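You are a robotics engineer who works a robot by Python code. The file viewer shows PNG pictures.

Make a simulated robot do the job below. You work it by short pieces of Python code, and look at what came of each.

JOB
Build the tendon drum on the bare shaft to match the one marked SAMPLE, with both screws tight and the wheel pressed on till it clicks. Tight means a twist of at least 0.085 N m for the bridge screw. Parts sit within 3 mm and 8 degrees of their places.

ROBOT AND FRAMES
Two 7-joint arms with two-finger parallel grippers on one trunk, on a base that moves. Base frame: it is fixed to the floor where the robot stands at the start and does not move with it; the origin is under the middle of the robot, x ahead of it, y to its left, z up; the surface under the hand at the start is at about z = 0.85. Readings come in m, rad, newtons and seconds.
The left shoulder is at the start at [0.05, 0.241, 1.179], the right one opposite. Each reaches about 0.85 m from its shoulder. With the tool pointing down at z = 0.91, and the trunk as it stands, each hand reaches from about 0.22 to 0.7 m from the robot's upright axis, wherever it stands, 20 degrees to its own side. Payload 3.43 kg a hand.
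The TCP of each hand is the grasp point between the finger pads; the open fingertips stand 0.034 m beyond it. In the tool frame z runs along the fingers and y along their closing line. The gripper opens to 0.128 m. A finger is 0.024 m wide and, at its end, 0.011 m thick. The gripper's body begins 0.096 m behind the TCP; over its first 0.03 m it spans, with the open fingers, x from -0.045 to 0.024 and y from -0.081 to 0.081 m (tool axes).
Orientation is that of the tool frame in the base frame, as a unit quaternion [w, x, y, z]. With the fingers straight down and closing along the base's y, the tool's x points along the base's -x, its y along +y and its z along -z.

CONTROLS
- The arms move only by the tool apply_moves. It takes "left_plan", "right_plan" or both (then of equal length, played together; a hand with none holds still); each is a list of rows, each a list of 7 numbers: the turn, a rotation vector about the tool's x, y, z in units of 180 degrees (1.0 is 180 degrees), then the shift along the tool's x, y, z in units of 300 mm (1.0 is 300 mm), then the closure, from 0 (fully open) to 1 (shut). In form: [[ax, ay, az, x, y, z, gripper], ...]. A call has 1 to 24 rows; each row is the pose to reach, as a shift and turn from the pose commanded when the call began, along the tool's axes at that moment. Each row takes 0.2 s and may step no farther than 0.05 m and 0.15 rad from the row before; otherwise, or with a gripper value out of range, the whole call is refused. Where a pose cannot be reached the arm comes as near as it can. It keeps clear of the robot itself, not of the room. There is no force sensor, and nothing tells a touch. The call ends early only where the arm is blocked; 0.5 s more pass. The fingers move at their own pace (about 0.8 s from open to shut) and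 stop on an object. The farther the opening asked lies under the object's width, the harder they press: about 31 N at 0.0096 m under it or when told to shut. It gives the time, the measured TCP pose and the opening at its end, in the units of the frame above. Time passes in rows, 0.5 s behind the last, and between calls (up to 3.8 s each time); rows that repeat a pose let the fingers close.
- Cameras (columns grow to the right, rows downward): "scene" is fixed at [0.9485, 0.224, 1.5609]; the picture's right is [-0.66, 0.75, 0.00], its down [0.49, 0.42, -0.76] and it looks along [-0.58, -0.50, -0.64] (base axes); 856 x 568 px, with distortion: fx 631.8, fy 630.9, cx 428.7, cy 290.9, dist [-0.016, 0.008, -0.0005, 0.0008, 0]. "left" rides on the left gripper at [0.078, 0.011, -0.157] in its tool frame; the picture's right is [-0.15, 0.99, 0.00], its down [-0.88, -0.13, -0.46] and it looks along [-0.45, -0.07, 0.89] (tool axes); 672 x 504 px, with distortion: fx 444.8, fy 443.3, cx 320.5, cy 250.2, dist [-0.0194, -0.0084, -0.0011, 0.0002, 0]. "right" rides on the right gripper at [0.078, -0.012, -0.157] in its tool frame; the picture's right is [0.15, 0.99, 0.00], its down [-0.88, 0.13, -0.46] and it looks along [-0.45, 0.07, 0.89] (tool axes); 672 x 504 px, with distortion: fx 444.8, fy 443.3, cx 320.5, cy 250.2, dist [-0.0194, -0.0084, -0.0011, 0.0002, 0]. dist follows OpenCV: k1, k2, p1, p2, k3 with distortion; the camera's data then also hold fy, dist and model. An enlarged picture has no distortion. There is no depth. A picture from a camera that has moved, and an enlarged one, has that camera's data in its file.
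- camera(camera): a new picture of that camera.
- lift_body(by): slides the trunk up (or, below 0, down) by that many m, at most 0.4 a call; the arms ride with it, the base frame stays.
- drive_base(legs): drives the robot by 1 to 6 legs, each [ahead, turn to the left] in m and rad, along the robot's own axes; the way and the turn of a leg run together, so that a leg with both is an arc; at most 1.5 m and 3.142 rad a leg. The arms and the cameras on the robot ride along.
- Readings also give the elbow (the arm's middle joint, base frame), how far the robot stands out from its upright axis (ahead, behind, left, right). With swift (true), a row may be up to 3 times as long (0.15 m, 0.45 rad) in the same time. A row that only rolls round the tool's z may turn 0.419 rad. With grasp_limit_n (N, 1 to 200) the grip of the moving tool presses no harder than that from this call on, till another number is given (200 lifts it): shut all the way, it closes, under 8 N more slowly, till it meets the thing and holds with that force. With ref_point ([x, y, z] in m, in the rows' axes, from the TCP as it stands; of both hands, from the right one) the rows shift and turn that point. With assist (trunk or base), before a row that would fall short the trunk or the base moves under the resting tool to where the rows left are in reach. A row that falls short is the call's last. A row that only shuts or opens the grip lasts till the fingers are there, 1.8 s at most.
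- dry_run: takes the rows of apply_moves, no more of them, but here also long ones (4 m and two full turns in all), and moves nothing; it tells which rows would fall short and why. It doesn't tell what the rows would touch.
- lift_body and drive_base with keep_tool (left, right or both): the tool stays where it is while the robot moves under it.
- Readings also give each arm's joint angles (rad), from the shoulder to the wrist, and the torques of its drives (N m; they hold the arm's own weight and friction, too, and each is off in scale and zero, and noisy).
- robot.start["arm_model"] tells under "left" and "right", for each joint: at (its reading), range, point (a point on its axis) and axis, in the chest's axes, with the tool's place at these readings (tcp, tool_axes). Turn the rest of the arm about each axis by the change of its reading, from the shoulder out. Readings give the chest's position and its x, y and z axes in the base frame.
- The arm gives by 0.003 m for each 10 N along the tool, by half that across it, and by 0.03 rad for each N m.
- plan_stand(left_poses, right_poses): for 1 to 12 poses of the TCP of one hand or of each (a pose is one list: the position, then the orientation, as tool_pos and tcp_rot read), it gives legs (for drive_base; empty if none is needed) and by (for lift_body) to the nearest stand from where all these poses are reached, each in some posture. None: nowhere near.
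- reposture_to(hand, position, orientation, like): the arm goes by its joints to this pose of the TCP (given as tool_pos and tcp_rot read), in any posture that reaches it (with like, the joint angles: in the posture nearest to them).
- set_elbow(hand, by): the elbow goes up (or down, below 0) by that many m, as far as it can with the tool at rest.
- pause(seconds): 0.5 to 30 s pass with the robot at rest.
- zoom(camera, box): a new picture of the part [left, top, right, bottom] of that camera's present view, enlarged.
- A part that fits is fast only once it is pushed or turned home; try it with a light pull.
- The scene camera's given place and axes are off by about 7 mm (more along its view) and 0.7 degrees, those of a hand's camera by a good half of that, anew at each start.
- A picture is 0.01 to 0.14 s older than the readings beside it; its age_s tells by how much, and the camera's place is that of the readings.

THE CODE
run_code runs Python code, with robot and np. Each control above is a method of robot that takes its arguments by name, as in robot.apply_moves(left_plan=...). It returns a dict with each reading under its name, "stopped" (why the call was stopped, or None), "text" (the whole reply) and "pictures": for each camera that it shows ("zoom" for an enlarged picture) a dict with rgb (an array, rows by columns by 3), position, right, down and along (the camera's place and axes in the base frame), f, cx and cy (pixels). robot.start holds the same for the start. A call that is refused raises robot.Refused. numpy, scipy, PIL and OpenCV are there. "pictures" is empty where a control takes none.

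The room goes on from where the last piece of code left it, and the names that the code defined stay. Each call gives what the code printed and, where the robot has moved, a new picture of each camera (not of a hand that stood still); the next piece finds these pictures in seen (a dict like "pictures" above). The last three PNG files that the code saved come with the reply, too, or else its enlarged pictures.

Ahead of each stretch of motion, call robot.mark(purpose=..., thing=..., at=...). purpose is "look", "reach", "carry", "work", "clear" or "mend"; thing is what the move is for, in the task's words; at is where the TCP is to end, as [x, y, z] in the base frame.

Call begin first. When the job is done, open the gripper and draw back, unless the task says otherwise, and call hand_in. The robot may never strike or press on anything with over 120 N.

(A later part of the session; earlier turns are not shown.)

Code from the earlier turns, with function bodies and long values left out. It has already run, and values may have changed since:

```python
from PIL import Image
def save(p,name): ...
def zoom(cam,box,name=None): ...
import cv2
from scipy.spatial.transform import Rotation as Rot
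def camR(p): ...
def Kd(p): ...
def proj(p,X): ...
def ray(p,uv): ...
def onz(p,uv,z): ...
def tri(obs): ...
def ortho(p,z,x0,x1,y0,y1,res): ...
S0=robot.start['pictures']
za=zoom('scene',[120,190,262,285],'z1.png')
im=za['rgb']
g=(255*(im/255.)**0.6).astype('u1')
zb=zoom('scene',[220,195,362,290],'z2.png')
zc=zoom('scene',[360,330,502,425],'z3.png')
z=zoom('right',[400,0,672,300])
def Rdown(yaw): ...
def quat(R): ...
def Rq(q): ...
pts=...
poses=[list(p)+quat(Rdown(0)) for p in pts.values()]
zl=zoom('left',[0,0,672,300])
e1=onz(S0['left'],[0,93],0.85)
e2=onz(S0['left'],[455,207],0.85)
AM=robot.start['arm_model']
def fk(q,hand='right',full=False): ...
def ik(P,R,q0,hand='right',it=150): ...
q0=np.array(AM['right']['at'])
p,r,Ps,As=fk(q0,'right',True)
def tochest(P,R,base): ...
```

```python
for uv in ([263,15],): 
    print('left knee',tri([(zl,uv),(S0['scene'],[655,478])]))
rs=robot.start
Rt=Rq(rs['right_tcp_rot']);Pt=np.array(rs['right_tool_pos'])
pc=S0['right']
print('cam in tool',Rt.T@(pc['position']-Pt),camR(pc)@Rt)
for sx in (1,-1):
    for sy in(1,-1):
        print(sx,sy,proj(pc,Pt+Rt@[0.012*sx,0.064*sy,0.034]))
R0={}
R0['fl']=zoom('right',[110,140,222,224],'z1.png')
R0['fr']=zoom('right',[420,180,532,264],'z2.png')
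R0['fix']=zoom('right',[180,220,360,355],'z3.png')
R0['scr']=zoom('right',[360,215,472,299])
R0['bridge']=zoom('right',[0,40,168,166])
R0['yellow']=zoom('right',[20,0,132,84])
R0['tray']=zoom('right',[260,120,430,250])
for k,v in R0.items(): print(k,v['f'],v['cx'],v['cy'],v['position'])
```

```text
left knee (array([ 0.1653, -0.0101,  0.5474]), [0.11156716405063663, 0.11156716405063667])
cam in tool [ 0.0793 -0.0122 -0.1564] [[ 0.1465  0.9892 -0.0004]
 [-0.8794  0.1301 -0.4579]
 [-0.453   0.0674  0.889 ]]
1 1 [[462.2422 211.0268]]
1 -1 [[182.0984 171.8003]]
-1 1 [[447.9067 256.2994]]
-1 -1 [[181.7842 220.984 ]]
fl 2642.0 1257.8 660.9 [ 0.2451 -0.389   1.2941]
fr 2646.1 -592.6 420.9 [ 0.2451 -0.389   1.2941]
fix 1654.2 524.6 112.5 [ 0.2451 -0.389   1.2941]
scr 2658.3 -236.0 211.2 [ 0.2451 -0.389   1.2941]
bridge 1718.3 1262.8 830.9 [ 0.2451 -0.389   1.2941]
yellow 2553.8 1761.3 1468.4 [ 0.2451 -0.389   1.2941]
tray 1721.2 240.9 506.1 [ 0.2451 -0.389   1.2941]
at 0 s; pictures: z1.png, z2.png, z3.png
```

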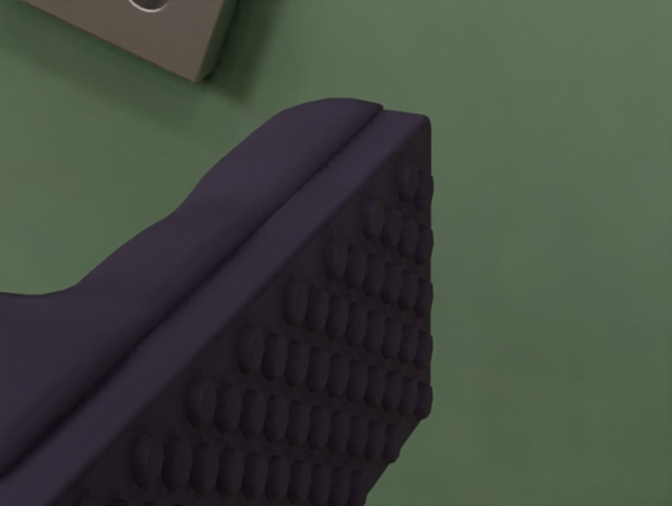

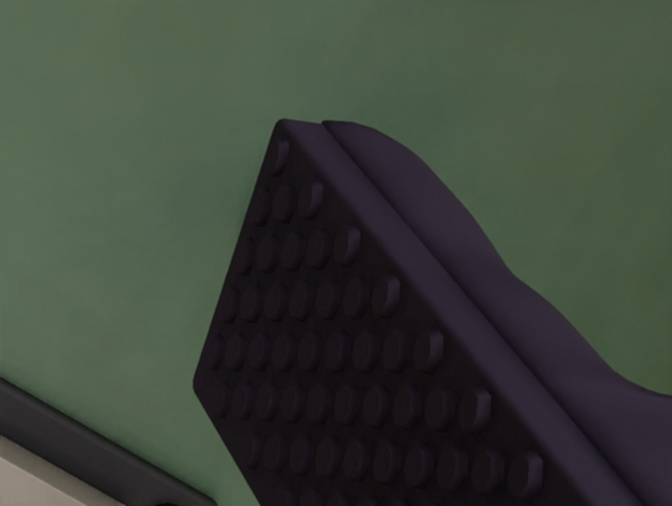

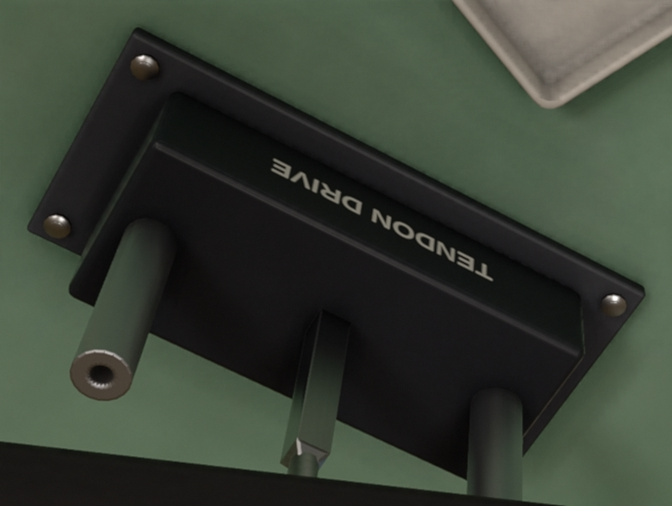

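```python
th=np.radians(-22.9);U=np.array([np.cos(th),np.sin(th),0]);V=np.array([-np.sin(th),np.cos(th),0])
print('top edge',e1@U,e2@U)
for z in (0.2,0.3,0.4,0.5,0.6,0.7):
    a=onz(S0['left'],[37,52],z);b=onz(S0['left'],[550,183],z);print(z,a@U,a@V,b@U,b@V)
for z in (0.0,0.03):
    a=onz(S0['left'],[105,45],z);b=onz(S0['left'],[500,155],z);print('foot',z,a@U,a@V,b@U,b@V)
print('R knee',tri([(zl,[263,12]),(S0['scene'],[560,425])]),'L knee',tri([(S0['right'],[632,12]),(S0['scene'],[655,485])]))
# sizes in the sample, from the widths in the 6x picture
def width(p,uva,uvb,z):
    c=onz(p,(np.array(uva)+uvb)/2,z); d=np.linalg.norm(c-p['position'])
    return c, d*np.arccos(ray(p,uva)[0]@ray(p,uvb)[0])
f=lambda u,v:[220+u/3,40+v/3]
for k,a,b,z in [('blue',f(318,1075),f(940,925),0.893),('yellow',f(286,850),f(852,740),0.917),('green',f(275,625),f(740,545),0.941),('red',f(402,1050),f(851,950),0.897),('white',f(378,825),f(750,760),0.921),('wheel',f(246,345),f(610,285),0.975)]:
    print(k,width(za,a,b,z))
print('loose red',width(zb,[57,180],[188,160],0.86),'yellow',width(zb,[654,145],[811,127],0.86),'green',width(zc,[397,486],[576,486],0.86))
zw=zoom('scene',[100,280,242,375],'z1.png')
zbl=zoom('scene',[400,430,542,525],'z2.png')
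zl2=zoom('left',[80,340,192,424],'z3.png')
```

```text
top edge 0.3830078579867017 0.3828674298600547
0.2 0.45393339777171127 -0.610897407538769 0.44304290039224054 0.7791112586499744
0.3 0.4342860643323579 -0.5547752079818623 0.42430958267923796 0.7185730581910402
0.4 0.4146387308930045 -0.4986530084249557 0.40557626496623556 0.658034857732106
0.5 0.3949913974536512 -0.44253080886804913 0.3868429472532331 0.5974966572731719
0.6 0.3753440640142978 -0.3864086093111425 0.3681096295402306 0.5369584568142376
0.7 0.35569673057494444 -0.33028640975423584 0.34937631182722806 0.47642025635530344
foot 0.0 0.42620766736994836 -0.5298239152863534 0.43688374650275646 0.70071252073795
foot 0.03 0.4217583914620475 -0.5171550863506409 0.43220430000629356 0.6868516385125204
R knee (array([ 0.1569, -0.1163,  0.5108]), [0.009348015100815977, 0.009348015100816018]) L knee (array([0.1521, 0.1025, 0.5002]), [0.0018447921283790377, 0.0018447921283790147])
blue (array([ 0.5466, -0.6836,  0.893 ]), np.float64(0.05987875459493301))
yellow (array([ 0.5459, -0.6847,  0.917 ]), np.float64(0.05313244566548285))
green (array([ 0.5453, -0.6858,  0.941 ]), np.float64(0.04284291513214878))
red (array([ 0.5492, -0.6783,  0.897 ]), np.float64(0.04275391047214788))
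white (array([ 0.5485, -0.6798,  0.921 ]), np.float64(0.03455650020699805))
wheel (array([ 0.5473, -0.6808,  0.975 ]), np.float64(0.03268414855633122))
loose red (array([ 0.409 , -0.7391,  0.86  ]), np.float64(0.0422338535827212)) yellow (array([ 0.2628, -0.6017,  0.86  ]), np.float64(0.0525102336706734)) green (array([ 0.5079, -0.1363,  0.86  ]), np.float64(0.042106609981477874))
at 0 s; pictures: z1.png, z2.png, z3.png
```

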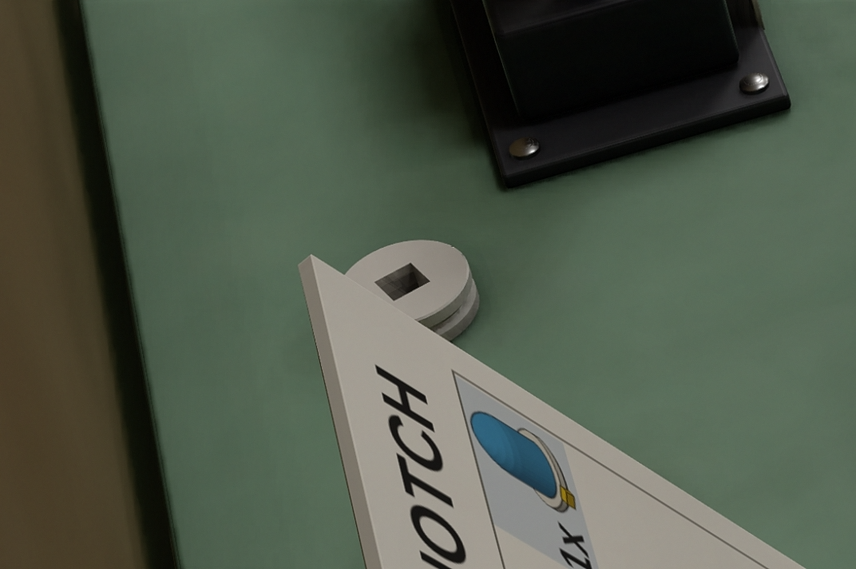

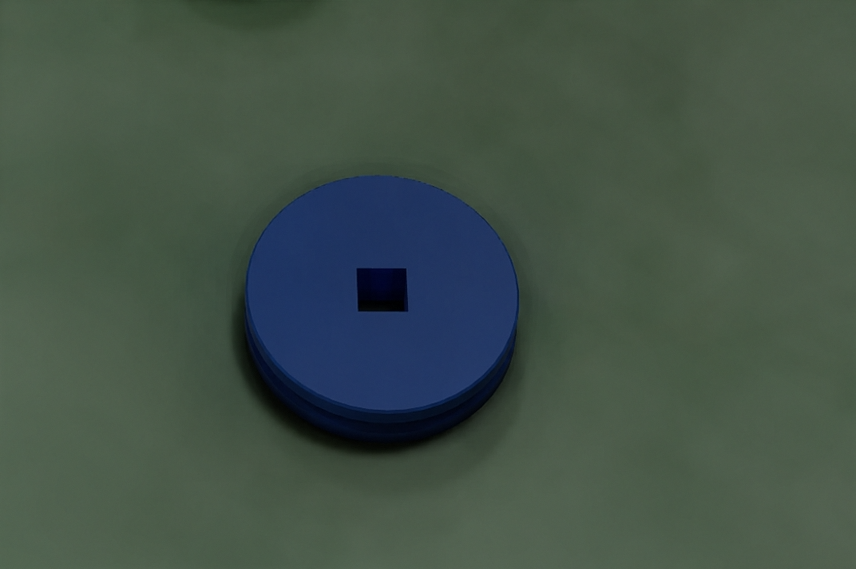

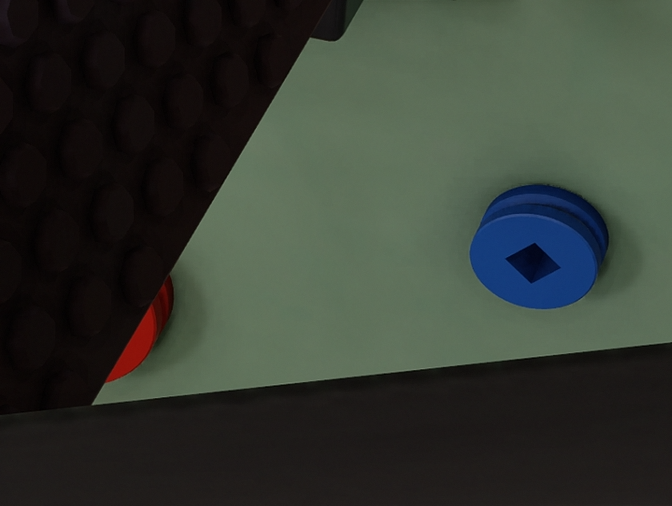

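```python
from scipy.spatial.transform import Slerp
CMD={'right':[np.array([0.3232,-0.377,1.1377]),Rdown(0),0.0],'left':[np.array([0.3021,-0.0443,1.236]),Rdown(0),0.0]}
def rowsof(hand,poses,ref=None):
    P0,R0_,_=ref or CMD[hand]
    out=[]
    for P,R,g in poses:
        rv=Rot.from_matrix(R0_.T@R).as_rotvec()/np.pi
        out.append([float(v) for v in np.r_[rv,R0_.T@(np.array(P)-P0)/0.3,g]])
    return out
def yawof(R): return float(np.arctan2(-R[0,1],R[1,1]))
base=(0.1194,0.0102,0.17)
def equiv(P,R):
    Pc,Rc=tochest(P,R,base); return Pc+[0,0,1.179],Rc
pts['shaft']=(0.54,-0.405,1.03)
def up(p,z): return (p[0],p[1],z)
for seq in (['blue','shaft','red','shaft','yellow'],['shaft','white','shaft','green','bridge','screw']):
    poses=[]
    for k in seq:
        for z in ([1.03,pts[k][2],1.03] if k!='shaft' else [1.03,0.92,1.03]):
            P,R=equiv(up(pts[k],z),Rdown(0.0)); poses.append((P,R,0))
    r=robot.dry_run(right_plan=rowsof('right',poses)); print(r['text']); print(r.keys())
```

```text
right hand would fall short: row 2, 3, 13, 14, 15 (row 2: joint 1, 2 at its end (1 is at the shoulder); short by 0.085 m and 0.0 rad; another posture of the arm reaches the last pose; with assist the robot looks for a place from which the rows are in reach)
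dict_keys(['stopped', 'text', 'right hand would fall short', 'pictures'])
right hand would fall short: row 5, 13, 15, 16 (row 5: joint 1, 5 at its end (1 is at the shoulder); short by 0.007 m and 0.0 rad; another posture of the arm reaches the last pose; with assist the robot looks for a place from which the rows are in reach)
dict_keys(['stopped', 'text', 'right hand would fall short', 'pictures'])
at 0 s; pictures: scene
```

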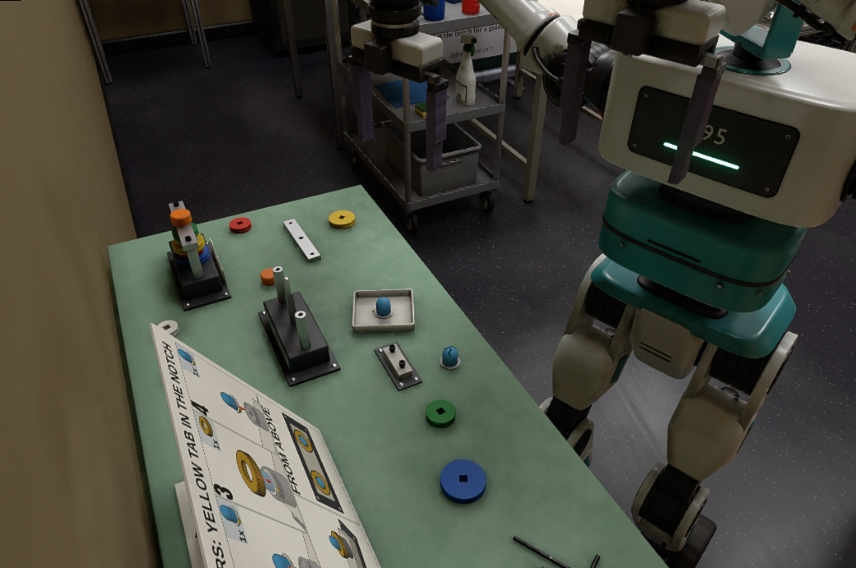

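```python
lim=np.array(AM['right']['range'])
def ikn(P,R,q0,qpref=None,it=300,hand='right'):
    q=np.array(q0,float);mid=lim.mean(1);half=(lim[:,1]-lim[:,0])/2
    for k in range(it):
        p,r,Ps,As=fk(q,hand,True)
        e=np.r_[P-p,0.3*Rot.from_matrix(R@r.T).as_rotvec()]
        J=np.r_[np.cross(As,p-Ps).T,0.3*As.T]
        Jp=J.T@np.linalg.inv(J@J.T+1e-5*np.eye(6))
        g=-((q-mid)/half)**3/half*0.3 if qpref is None else 0.3*(qpref-q)
        dq=Jp@e+(np.eye(7)-Jp@J)@g*(k<it-20)
        dq*=min(1,0.2/(np.abs(dq).max()+1e-12))
        q=np.clip(q+dq,lim[:,0]+0.02,lim[:,1]-0.02)
    return q,np.linalg.norm(e)
for name,qs in (('A',[1.6,0.6,-1.3,1.6,1.2,-1.4,0]),('B',[1.6,0.6,-1.3,1.6,-1.6,1.4,-2])):
    print(name)
    for k,P in pts.items():
        Pc,Rc=tochest(P,Rdown(0),base)
        q,e=ikn(Pc,Rc,qs,it=120)
        el=fk(q,'right',True)[2][3]
        print('   ',k,np.round(q,2),round(e,4),'elbow',np.round(el+[0,0,1.179],2))
```

```text
A
    blue [ 1.47  0.62 -1.63  1.82  1.46 -1.48  1.38] 0.0 elbow [ 0.31 -0.41  1.15]
    green [ 1.37  0.98 -1.56  2.19  1.39 -1.51  1.39] 0.0 elbow [ 0.24 -0.49  1.14]
    white [ 1.18  1.15 -1.06  0.66  1.35 -1.54 -0.36] 0.0 elbow [ 0.19 -0.52  1.13]
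    red [ 1.01  1.8  -1.55  0.9   2.01 -1.25 -0.8 ] 0.0 elbow [ 0.01 -0.55  1.21]
    yellow [ 0.87  2.42 -1.75  1.87  1.98 -0.83 -0.59] 0.0 elbow [-0.12 -0.46  1.32]
    shaft [ 1.04  1.6  -0.76  1.89  1.67 -1.83  0.49] 0.0 elbow [ 0.06 -0.55  1.19]
    bridge [ 0.94  2.19 -1.58  1.73  1.89 -1.01 -0.38] 0.0 elbow [-0.08 -0.5   1.28]
    screw [ 1.    1.42 -1.15  2.37  1.41 -1.53  1.11] 0.0 elbow [ 0.11 -0.55  1.15]
    wheel [ 0.74  1.93 -1.23  1.68  1.81 -1.1  -0.09] 0.0 elbow [-0.01 -0.54  1.25]
    shaftlow [ 0.71  1.65 -0.83  1.93  1.58 -1.44  0.48] 0.0 elbow [ 0.05 -0.55  1.19]
B
    blue [ 1.58  0.61 -1.77  1.82 -1.61  1.38 -1.76] 0.0 elbow [ 0.32 -0.4   1.18]
    green [ 1.48  0.98 -1.68  2.19 -1.72  1.45 -1.75] 0.0 elbow [ 0.24 -0.49  1.16]
    white [ 1.36  1.17 -1.44  0.66 -1.57  1.47 -2.98] 0.1523 elbow [ 0.19 -0.52  1.15]
    red [ 1.63  1.82 -1.84  0.9  -1.45  1.4  -2.98] 0.2762 elbow [-0.01 -0.55  1.17]
    yellow [ 1.43  2.5  -1.76  1.87 -1.54  1.27 -2.98] 0.1919 elbow [-0.18 -0.44  1.21]
    shaft [ 1.05  1.59 -0.77  1.89 -1.47  1.83 -2.66] 0.0 elbow [ 0.06 -0.55  1.19]
    bridge [ 1.42  2.22 -1.71  1.73 -1.52  1.29 -2.98] 0.1458 elbow [-0.12 -0.5   1.2 ]
    screw [ 1.07  1.43 -1.22  2.37 -1.72  1.52 -2.03] 0.0 elbow [ 0.11 -0.55  1.15]
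    wheel [ 1.07  1.91 -1.44  1.68 -1.44  1.22 -2.98] 0.0682 elbow [-0.02 -0.54  1.22]
    shaftlow [ 0.67  1.65 -0.79  1.93 -1.56  1.44 -2.66] 0.0 elbow [ 0.05 -0.55  1.2 ]
at 0 s; pictures: none, as the robot has not moved
```

```python
def sq(p,uvs,z):
    X=onz(p,uvs,z);c=X.mean(0);d=np.roll(X,-1,0)-X
    a=np.arctan2(d[:,1],d[:,0]);ang=np.angle(np.exp(4j*a).mean())/4
    return c,round(float(np.degrees(ang)),1),np.linalg.norm(d,axis=1)*1000
print('blue',sq(zbl,[[357,268],[406,268],[408,311],[359,311]],0.861))
print('green',sq(zc,[[455,479],[491,460],[517,489],[481,509]],0.861))
print('red',sq(zb,[[101,164],[131,155],[142,170],[111,179]],0.861))
print('yellow',sq(zb,[[711,137],[727,122],[753,129],[737,145]],0.861))
print('white',sq(zw,[[374,281],[412,263],[430,282],[392,301]],0.861))
print('shaft',sq(R0['fix'],[[280,462],[297,438],[332,451],[326,476]],0.945))
print('plate rivets',onz(R0['fix'],[[145,67],[57,226],[613,305]],0.855))
zf=zoom('scene',[225,255,367,350],'z1.png')
zf2=zoom('scene',[225,300,367,395],'z2.png')
z=zoom('right',[205,275,317,359]);Image.fromarray((255*(z['rgb']/255.)**0.6).astype('u1')).save('z3.png');R0['shaft']=z
```

```text
blue (array([ 0.5726, -0.0442,  0.861 ]), 40.9, array([10.5247, 10.538 , 10.4195, 10.5379]))
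green (array([ 0.5082, -0.1363,  0.861 ]), -14.8, array([10.285 , 10.5287, 10.3776, 10.7191]))
red (array([ 0.409 , -0.7395,  0.861 ]), -17.6, array([10.2157, 10.5013, 10.4441, 10.2939]))
yellow (array([ 0.2628, -0.6019,  0.861 ]), 15.3, array([10.0739, 10.1015, 10.5637, 10.3663]))
white (array([ 0.668 , -0.5805,  0.861 ]), -6.0, array([10.7248, 10.4277, 10.8362, 10.7418]))
shaft (array([ 0.5332, -0.4048,  0.945 ]), -15.0, array([ 9.4512,  9.9963,  8.6609, 12.8923]))
plate rivets [[ 0.4701 -0.4689  0.855 ]
 [ 0.5289 -0.4936  0.855 ]
 [ 0.5329 -0.3184  0.855 ]]
at 0 s; pictures: z1.png, z2.png, z3.png
```

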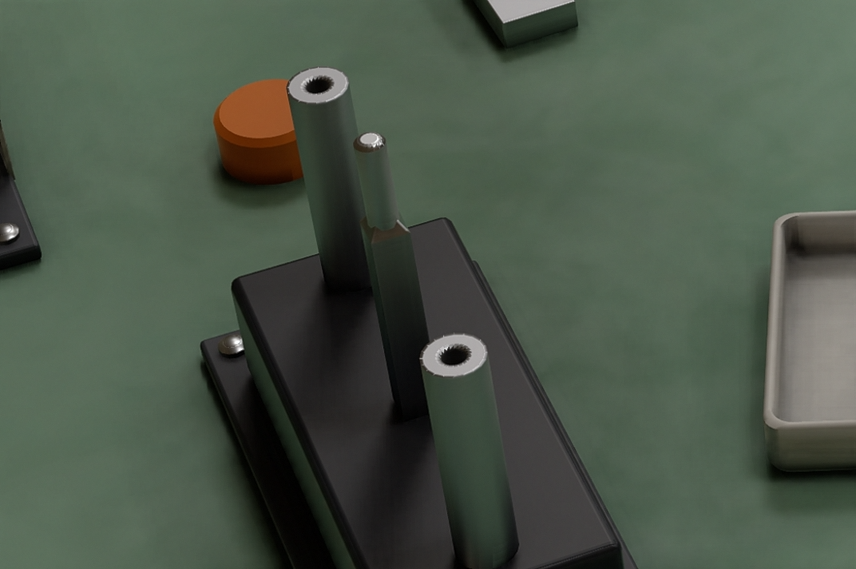

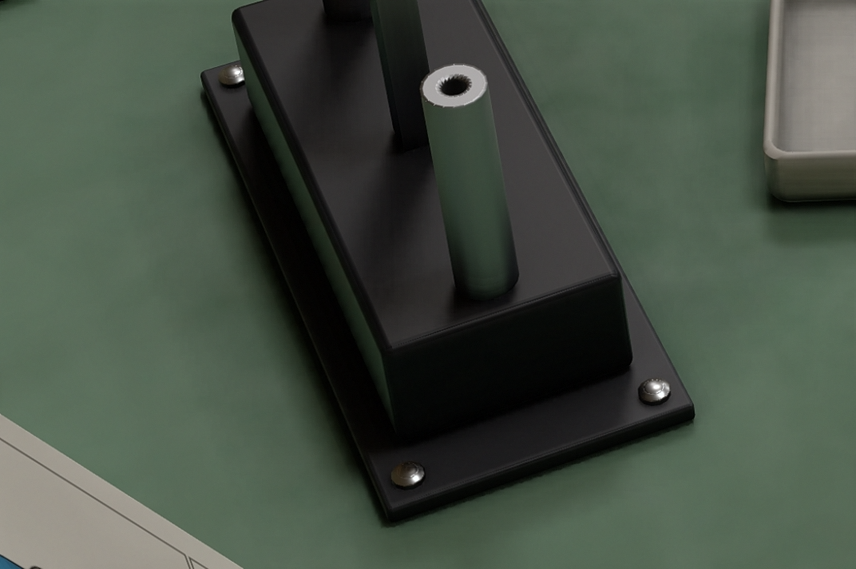

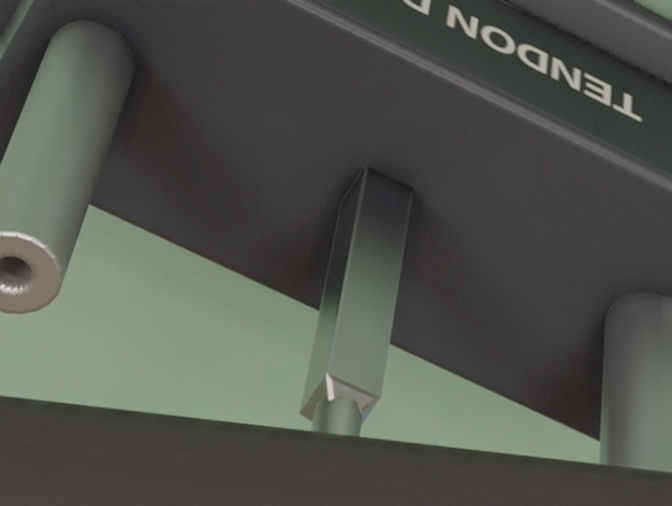

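```python
robot.mark(purpose='reach',thing='the parts of the tendon drum',at=[0.50,-0.305,1.138])
r=robot.drive_base(legs=[[0.12,0.17]])
print(r['text'])
LAST=r
```

```text
time: 1.5
left_tool_pos: [0.4203, 0.0178, 1.2351]
left_tcp_rot: [0.001, -0.086, 0.996, -0.001]
left_finger_gap: 0.128
left_joint angles: [2.213, 0.054, -1.302, 1.466, -0.932, 1.878, -1.534]
left_joint torques: [10.14, 3.24, 5.23, -3.19, -0.01, 0.02, 0.02]
left_elbow: [0.3641, 0.2965, 1.3663]
right_tool_pos: [0.496, -0.3067, 1.1373]
right_tcp_rot: [0.0, -0.085, 0.996, -0.001]
right_finger_gap: 0.128
right_joint angles: [0.087, 2.068, 0.286, 2.007, 2.182, -1.669, 0.522]
right_joint torques: [5.53, 6.16, 6.89, -3.45, 0.03, 0.01, -0.04]
right_elbow: [0.2533, -0.4838, 1.3335]
trunk travel left (down, up): [-0.35, 0.051]
robot x, y, heading: [0.1159, 0.0092, 0.17]
stands out: [0.369, 0.28, 0.299, 0.584]
chest position: [0.1152, 0.0108, 1.1794]
chest axes: [[0.9854, 0.17, -0.0008], [-0.17, 0.9854, -0.0002], [0.0007, 0.0003, 1.0]]
at 2 s; pictures: scene, right, left
```

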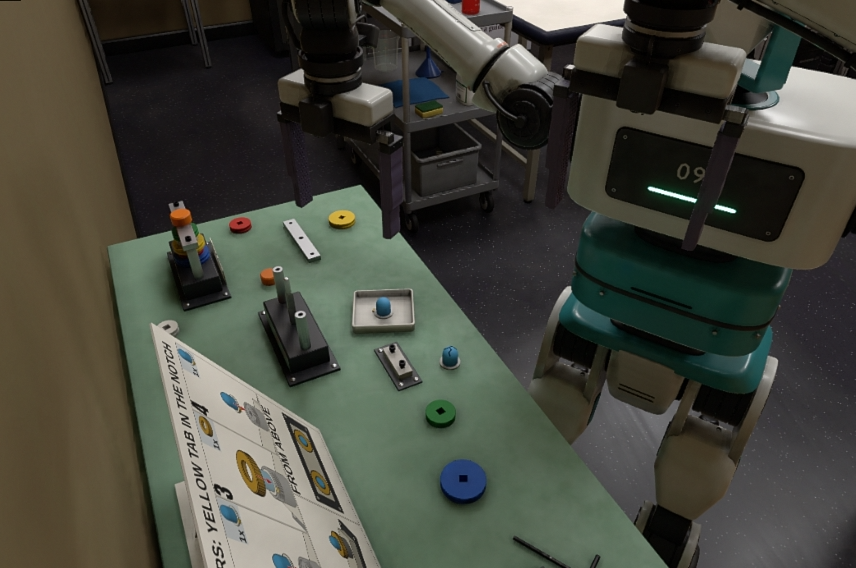

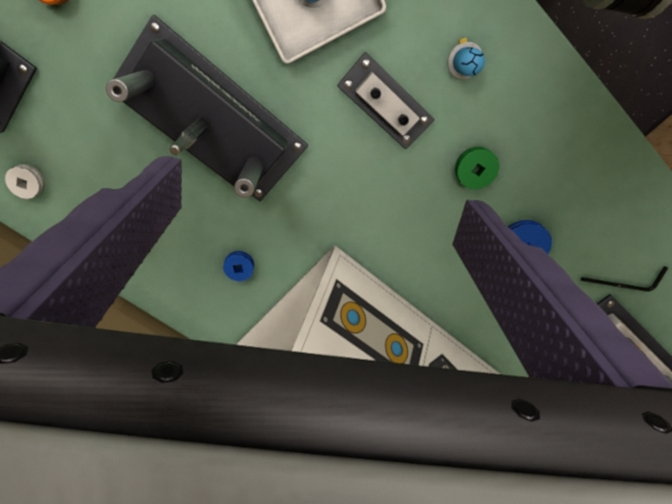

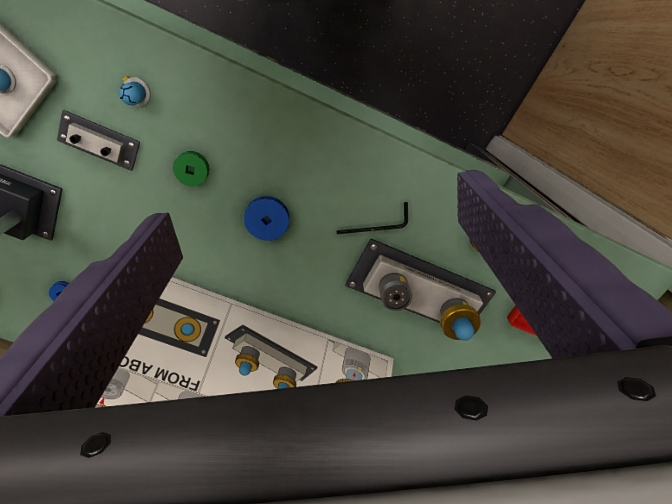

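```python
import time
from scipy.ndimage import map_coordinates, gaussian_filter
from scipy.optimize import least_squares
def intool(r,p,h='right'):
    Rt=Rq(r[h+'_tcp_rot']);Pt=np.array(r[h+'_tool_pos']);return Rt.T@(p['position']-Pt),camR(p)@Rt
print(intool(LAST,seen['right']))
t=time.time();c=robot.camera(camera='right');print(time.time()-t,c.keys(),c['pictures']['right']['position'],seen['right']['position'])
def zoomat(cam,uv,k=6):
    W,H=(856,568) if cam=='scene' else (672,504)
    w,h=W/k,H/k
    l=int(round(np.clip(uv[0]-w/2,0,W-w)));t=int(round(np.clip(uv[1]-h/2,0,H-h)))
    return zoom(cam,[l,t,min(W,l+int(round(w))),min(H,t+int(round(h)))])
def prep(p):
    if 'g' not in p: p['g']=gaussian_filter((p['rgb']/255.)**0.7,(1.0,1.0,0)).astype('f4')
    return p['g']
def edges(p,uv,n,rng,sig=None):
    g=prep(p);s=np.arange(-rng-1,rng+1.01,0.5)
    Q=uv[:,None,:]+s[None,:,None]*n[:,None,:]
    v=np.stack([map_coordinates(g[...,c],[Q[...,1],Q[...,0]],order=1,mode='nearest') for c in range(3)],-1)
    d=np.linalg.norm(v[:,2:]-v[:,:-2],axis=-1);ss=s[1:-1]
    dw=d*np.exp(-0.5*(ss/(sig or rng))**2)
    i=np.clip(dw.argmax(1),1,len(ss)-2);k=np.arange(len(uv))
    a,b,c=d[k,i-1],d[k,i],d[k,i+1]
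    off=ss[i]+0.5*np.clip(0.5*(a-c)/np.minimum(a-2*b+c,-1e-9),-1,1)
    H,W=g.shape[:2];ok=(uv[:,0]>3)&(uv[:,0]<W-4)&(uv[:,1]>3)&(uv[:,1]<H-4)
    return uv+off[:,None]*n,b*ok
def shape(kind,par,z,arc=None):
    if kind=='c':
        a=np.linspace(0,2*np.pi,120,endpoint=False) if arc is None else np.radians(np.linspace(arc[0],arc[1],90))
        P=np.c_[par[0]+par[2]*np.cos(a),par[1]+par[2]*np.sin(a),np.full(len(a),z)]
        T=np.c_[-np.sin(a),np.cos(a),0*a]
    else:
        P=[];T=[]
        for k in range(4):
            a=par[3]+k*np.pi/2;n=np.array([np.cos(a),np.sin(a),0]);t=np.array([-n[1],n[0],0])
            for s in np.linspace(-0.8,0.8,20): P.append([par[0],par[1],z]+n*par[2]+t*s*par[2]);T.append(t)
        P=np.array(P);T=np.array(T)
    return P,T
def fit(p,kind,c,r,ang=0,rngs=(10,5,3,2),arc=None,fixr=False):
    par=np.array([c[0],c[1],r]+([ang] if kind=='s' else []));z=c[2]
    sc=np.array([1e-3,1e-3,1e-3,0.1][:len(par)])
    for rng in rngs:
        P,T=shape(kind,par,z,arc);uv=proj(p,P);t=proj(p,P+T*1e-4)-uv;t/=np.linalg.norm(t,axis=1,keepdims=True);n=np.c_[t[:,1],-t[:,0]]
        e,w=edges(p,uv,n,rng);w=np.clip(w/(np.percentile(w,60)+1e-9),0,1)
        def res(x):
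            q=x*sc
            o=((proj(p,shape(kind,q,z,arc)[0])-e)*n).sum(1)*w
            return np.r_[o,(q[2]-r)*(1e6 if fixr else 0)]
        s=least_squares(res,par/sc,loss='cauchy',f_scale=max(0.5,rng/4),diff_step=None);par=s.x*sc
    c=np.array([par[0],par[1],z])
    return dict(c=c,r=par[2],ang=par[3] if kind=='s' else None,uv=proj(p,c)[0],e=e,model=proj(p,shape(kind,par,z,arc)[0]),med=float(np.median(np.abs(s.fun))),p=p)
def sheet(fits,name,size=280,cols=4):
    tiles=[]
    for lab,f in fits:
        m=f['model'];c=f['uv'];h=max(25,1.5*np.abs(m-c).max());k=size/(2*h)
        M=np.array([[k,0,size/2-k*c[0]],[0,k,size/2-k*c[1]]])
        im=cv2.warpAffine((255*(f['p']['rgb']/255.)**0.7).astype('u1'),M,(size,size),flags=cv2.INTER_CUBIC)
        for q in m[::3]*k+M[:,2]: cv2.circle(im,(int(round(q[0])),int(round(q[1]))),1,(255,0,255),-1)
        cv2.putText(im,lab,(3,14),0,0.5,(255,255,0),1);tiles.append(im)
    while len(tiles)%cols: tiles.append(np.zeros_like(tiles[0]))
    Image.fromarray(np.vstack([np.hstack(tiles[i:i+cols]) for i in range(0,len(tiles),cols)])).save(name)
V1=seen['right']
t=time.time()
A={}
A['postR']=zoomat('right',[125,85]);A['shaft']=zoomat('right',[185,140]);A['postL']=zoomat('right',[250,180])
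A['scr']=zoomat('right',[386,100]);A['green']=zoomat('right',[478,168]);A['white']=zoomat('right',[24,182]);A['sblue']=zoomat('right',[238,266])
print(time.time()-t)
def mont(ps,name,cols=2,gam=0.7):
    ims=[(255*(cv2.resize(p['rgb'],(p['rgb'].shape[1],p['rgb'].shape[0]))/255.)**gam).astype('u1') for p in ps]
    H=max(i.shape[0] for i in ims);W=max(i.shape[1] for i in ims)
    ims=[np.pad(i,((0,H-i.shape[0]),(0,W-i.shape[1]),(0,0))) for i in ims]
    while len(ims)%cols: ims.append(np.zeros_like(ims[0]))
    Image.fromarray(np.vstack([np.hstack(ims[i:i+cols]) for i in range(0,len(ims),cols)])).save(name)
mont([A[k] for k in ('postR','shaft','postL','scr')],'z1.png')
mont([A[k] for k in ('green','white')],'z2.png')
```

```text
(array([ 0.0749, -0.0121, -0.1557]), array([[ 0.1468,  0.9892, -0.0021],
       [-0.8803,  0.1297, -0.4563],
       [-0.4511,  0.0688,  0.8898]]))
0.7539889812469482 dict_keys(['stopped', 'text', 'taken', 'pictures']) [ 0.4242 -0.331   1.293 ] [ 0.4242 -0.331   1.293 ]
5.192864179611206
at 2 s; pictures: z1.png, z2.png
```

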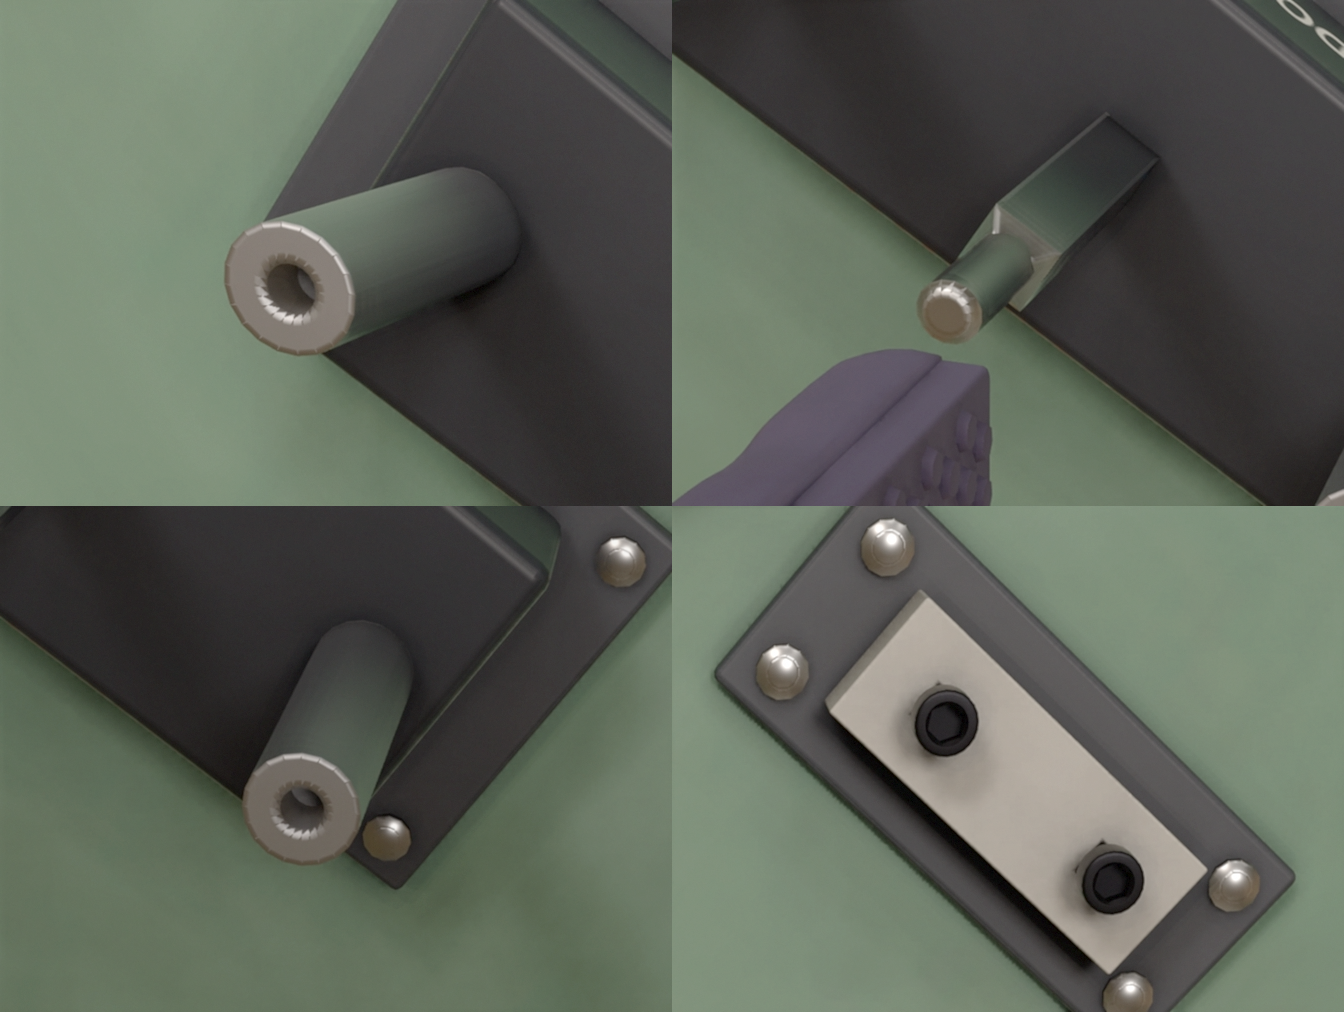

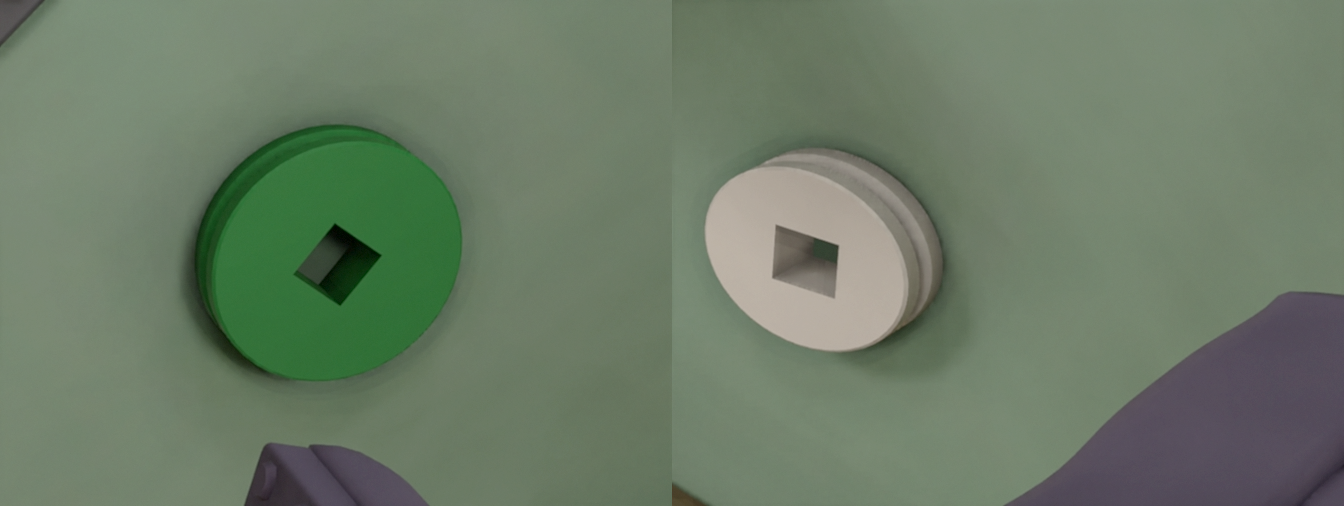

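```python
VIEWS={}  # id -> dict(cam, base picture, pics, obs)
def addview(vid,cam,basepic,pics=(),reading=None,cmd=None):
    VIEWS[vid]=dict(cam=cam,base=basepic,pics=list(pics),obs={},reading=reading,cmd=cmd,pos=basepic['position'].copy(),R=camR(basepic).copy(),pos0=basepic['position'].copy(),R0=camR(basepic).copy())
def withpose(p,v):
    p['position']=v['pos'];p['right'],p['down'],p['along']=v['R'];return p
def normuv(p,uv):
    K,d=Kd(p);return cv2.undistortPoints(np.array(uv,float).reshape(-1,1,2),K,d).reshape(2)
def obs(vid,name,p,uv,sig=0.7):
    VIEWS[vid]['obs'][name]=(normuv(p,uv),sig/p['f'])
addview('scene','scene',dict(S0['scene']),[za,zb,zc,zw,zbl,zf,zf2])
addview('r0','right',dict(S0['right']),list(R0.values()))
addview('r1','right',dict(V1),list(A.values()))
# kind, radius, rough place
LM={}
def lm(name,kind,r,X,ang=0): LM[name]=dict(kind=kind,r=r,X=np.array(X,float),ang=np.radians(ang),on=True)
man={
'postR':('c',0.008,[('scene',zf,[318,85]),('r0',R0['fix'],[101,375]),('r1',A['postR'],[290,289])]),
'postL':('c',0.008,[('scene',zf,[454,355]),('r1',A['postL'],[301,303])]),
'tip':('c',0.0023,[('scene',zf,[371,139]),('r1',A['shaft'],[277,315])]),
'rvA':('c',0.004,[('scene',zf2,[654,391]),('r0',R0['fix'],[613,305]),('r1',A['postL'],[621,55])]),
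'rvB':('c',0.004,[('scene',zf2,[407,475]),('r1',A['postL'],[387,332])]),
'rvC':('c',0.004,[('scene',zf2,[232,76]),('r0',R0['fix'],[57,226])]),
'hvA':('c',0.004,[('scene',zc,[124,120]),('r1',A['scr'],[110,166])]),
'hvB':('c',0.004,[('scene',zc,[248,324]),('r1',A['scr'],[456,491])]),
'hvC':('c',0.004,[('scene',zc,[336,292]),('r1',A['scr'],[562,379])]),
's1':('c',0.005,[('scene',zc,[196,96]),('r1',A['scr'],[274,217])]),
's2':('c',0.005,[('scene',zc,[255,190]),('r1',A['scr'],[440,375])]),
'green':('s',0.0052,[('scene',zc,[486,484]),('r1',A['green'],[338,264])]),
'white':('s',0.0052,[('scene',zw,[402,282]),('r1',A['white'],[133,261])]),
}
for k,(kind,r,os) in man.items():
    X,e=tri([(p,uv) for _,p,uv in os]);lm(k,kind,r,X);print(k,X,np.round(e,4))
    for v,p,uv in os: obs(v,k,p,uv,2.0)
LM['green']['ang']=np.radians(-14.8);LM['white']['ang']=np.radians(-6)
mont([R0['scr'],R0['bridge'],R0['yellow']],'z1.png')
```

```text
postR [ 0.5144 -0.462   0.9477] [0.0043 0.0027 0.0017]
postL [ 0.5597 -0.3549  0.9484] [0.0031 0.0031]
tip [ 0.5373 -0.4082  0.9731] [0.003 0.003]
rvA [ 0.5384 -0.3194  0.849 ] [0.0044 0.0024 0.0021]
rvB [ 0.5991 -0.3458  0.8488] [0.0036 0.0036]
rvC [ 0.5359 -0.4984  0.8488] [0.0038 0.0038]
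hvA [ 0.4677 -0.2916  0.8481] [0.0028 0.0028]
hvB [ 0.4979 -0.2189  0.8476] [0.0028 0.0028]
hvC [ 0.4755 -0.2096  0.8477] [0.0027 0.0027]
s1 [ 0.4645 -0.2675  0.8708] [0.0027 0.0027]
s2 [ 0.4784 -0.2341  0.87  ] [0.0026 0.0026]
green [ 0.5018 -0.1385  0.8542] [0.0024 0.0024]
white [ 0.6641 -0.5851  0.8526] [0.0036 0.0036]
at 2 s; pictures: z1.png
```

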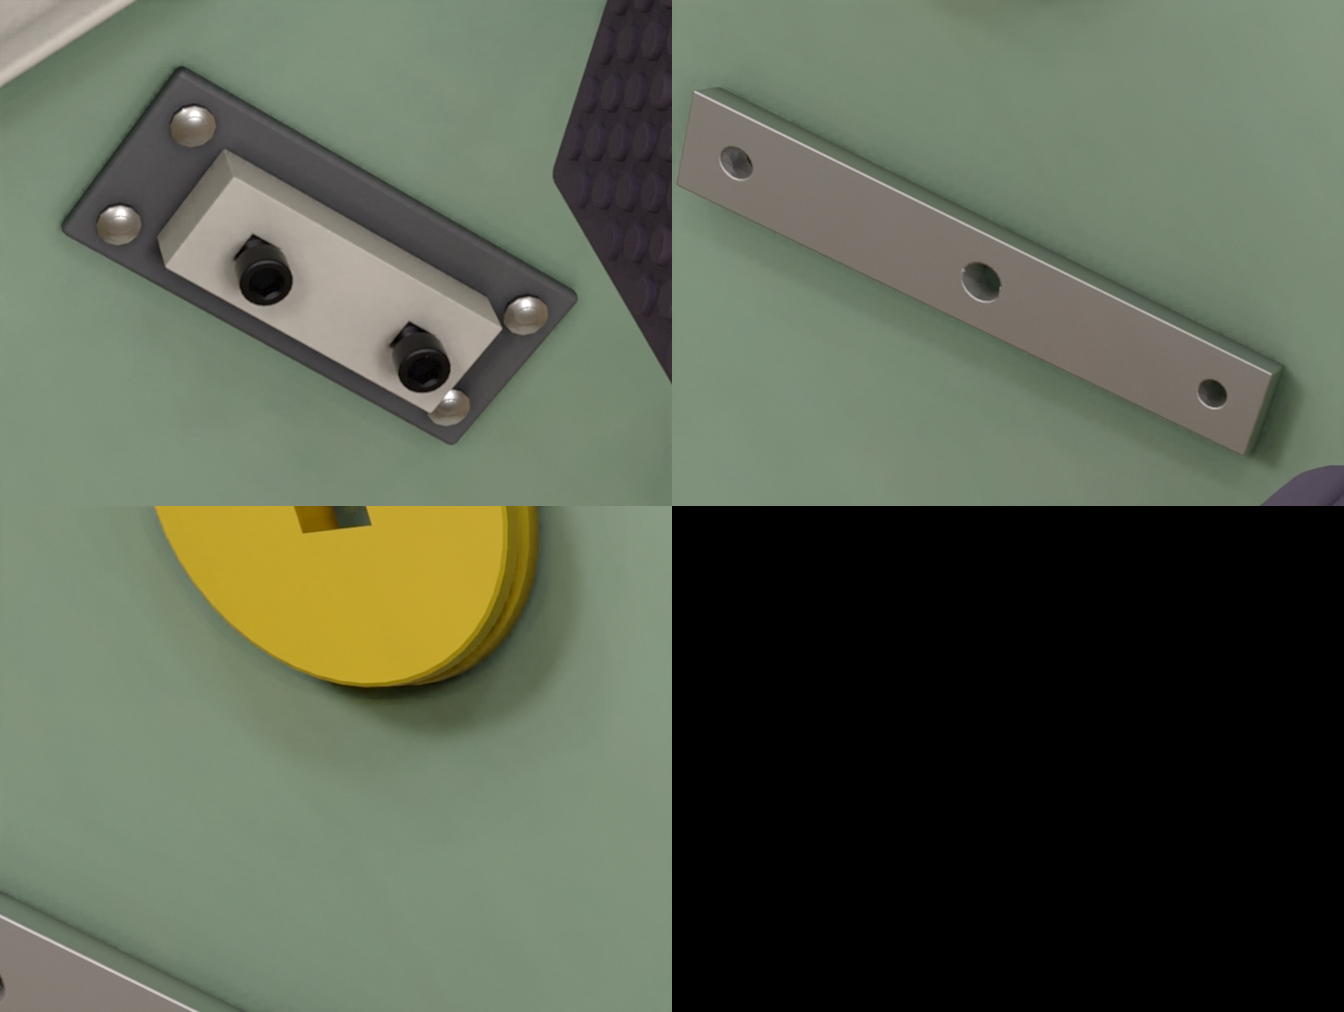

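```python
FL=zoom('right',[0,150,232,324]);FR=zoom('right',[440,195,672,389])
Image.fromarray(cv2.resize((255*(FL['rgb']/255.)**0.55).astype('u1'),None,fx=2,fy=2,interpolation=cv2.INTER_CUBIC)).save('z1.png')
Image.fromarray(cv2.resize((255*(FR['rgb']/255.)**0.55).astype('u1'),None,fx=2,fy=2,interpolation=cv2.INTER_CUBIC)).save('z2.png')
a=cv2.resize((255*(R0['fl']['rgb'][70:460,330:490]/255.)**0.55).astype('u1'),None,fx=3,fy=3,interpolation=cv2.INTER_CUBIC)
b=cv2.resize((255*(R0['fr']['rgb'][70:460,160:360]/255.)**0.55).astype('u1'),None,fx=3,fy=3,interpolation=cv2.INTER_CUBIC)
Image.fromarray(np.hstack([a,b])).save('z3.png')
```

```text
at 2 s; pictures: z1.png, z2.png, z3.png
```

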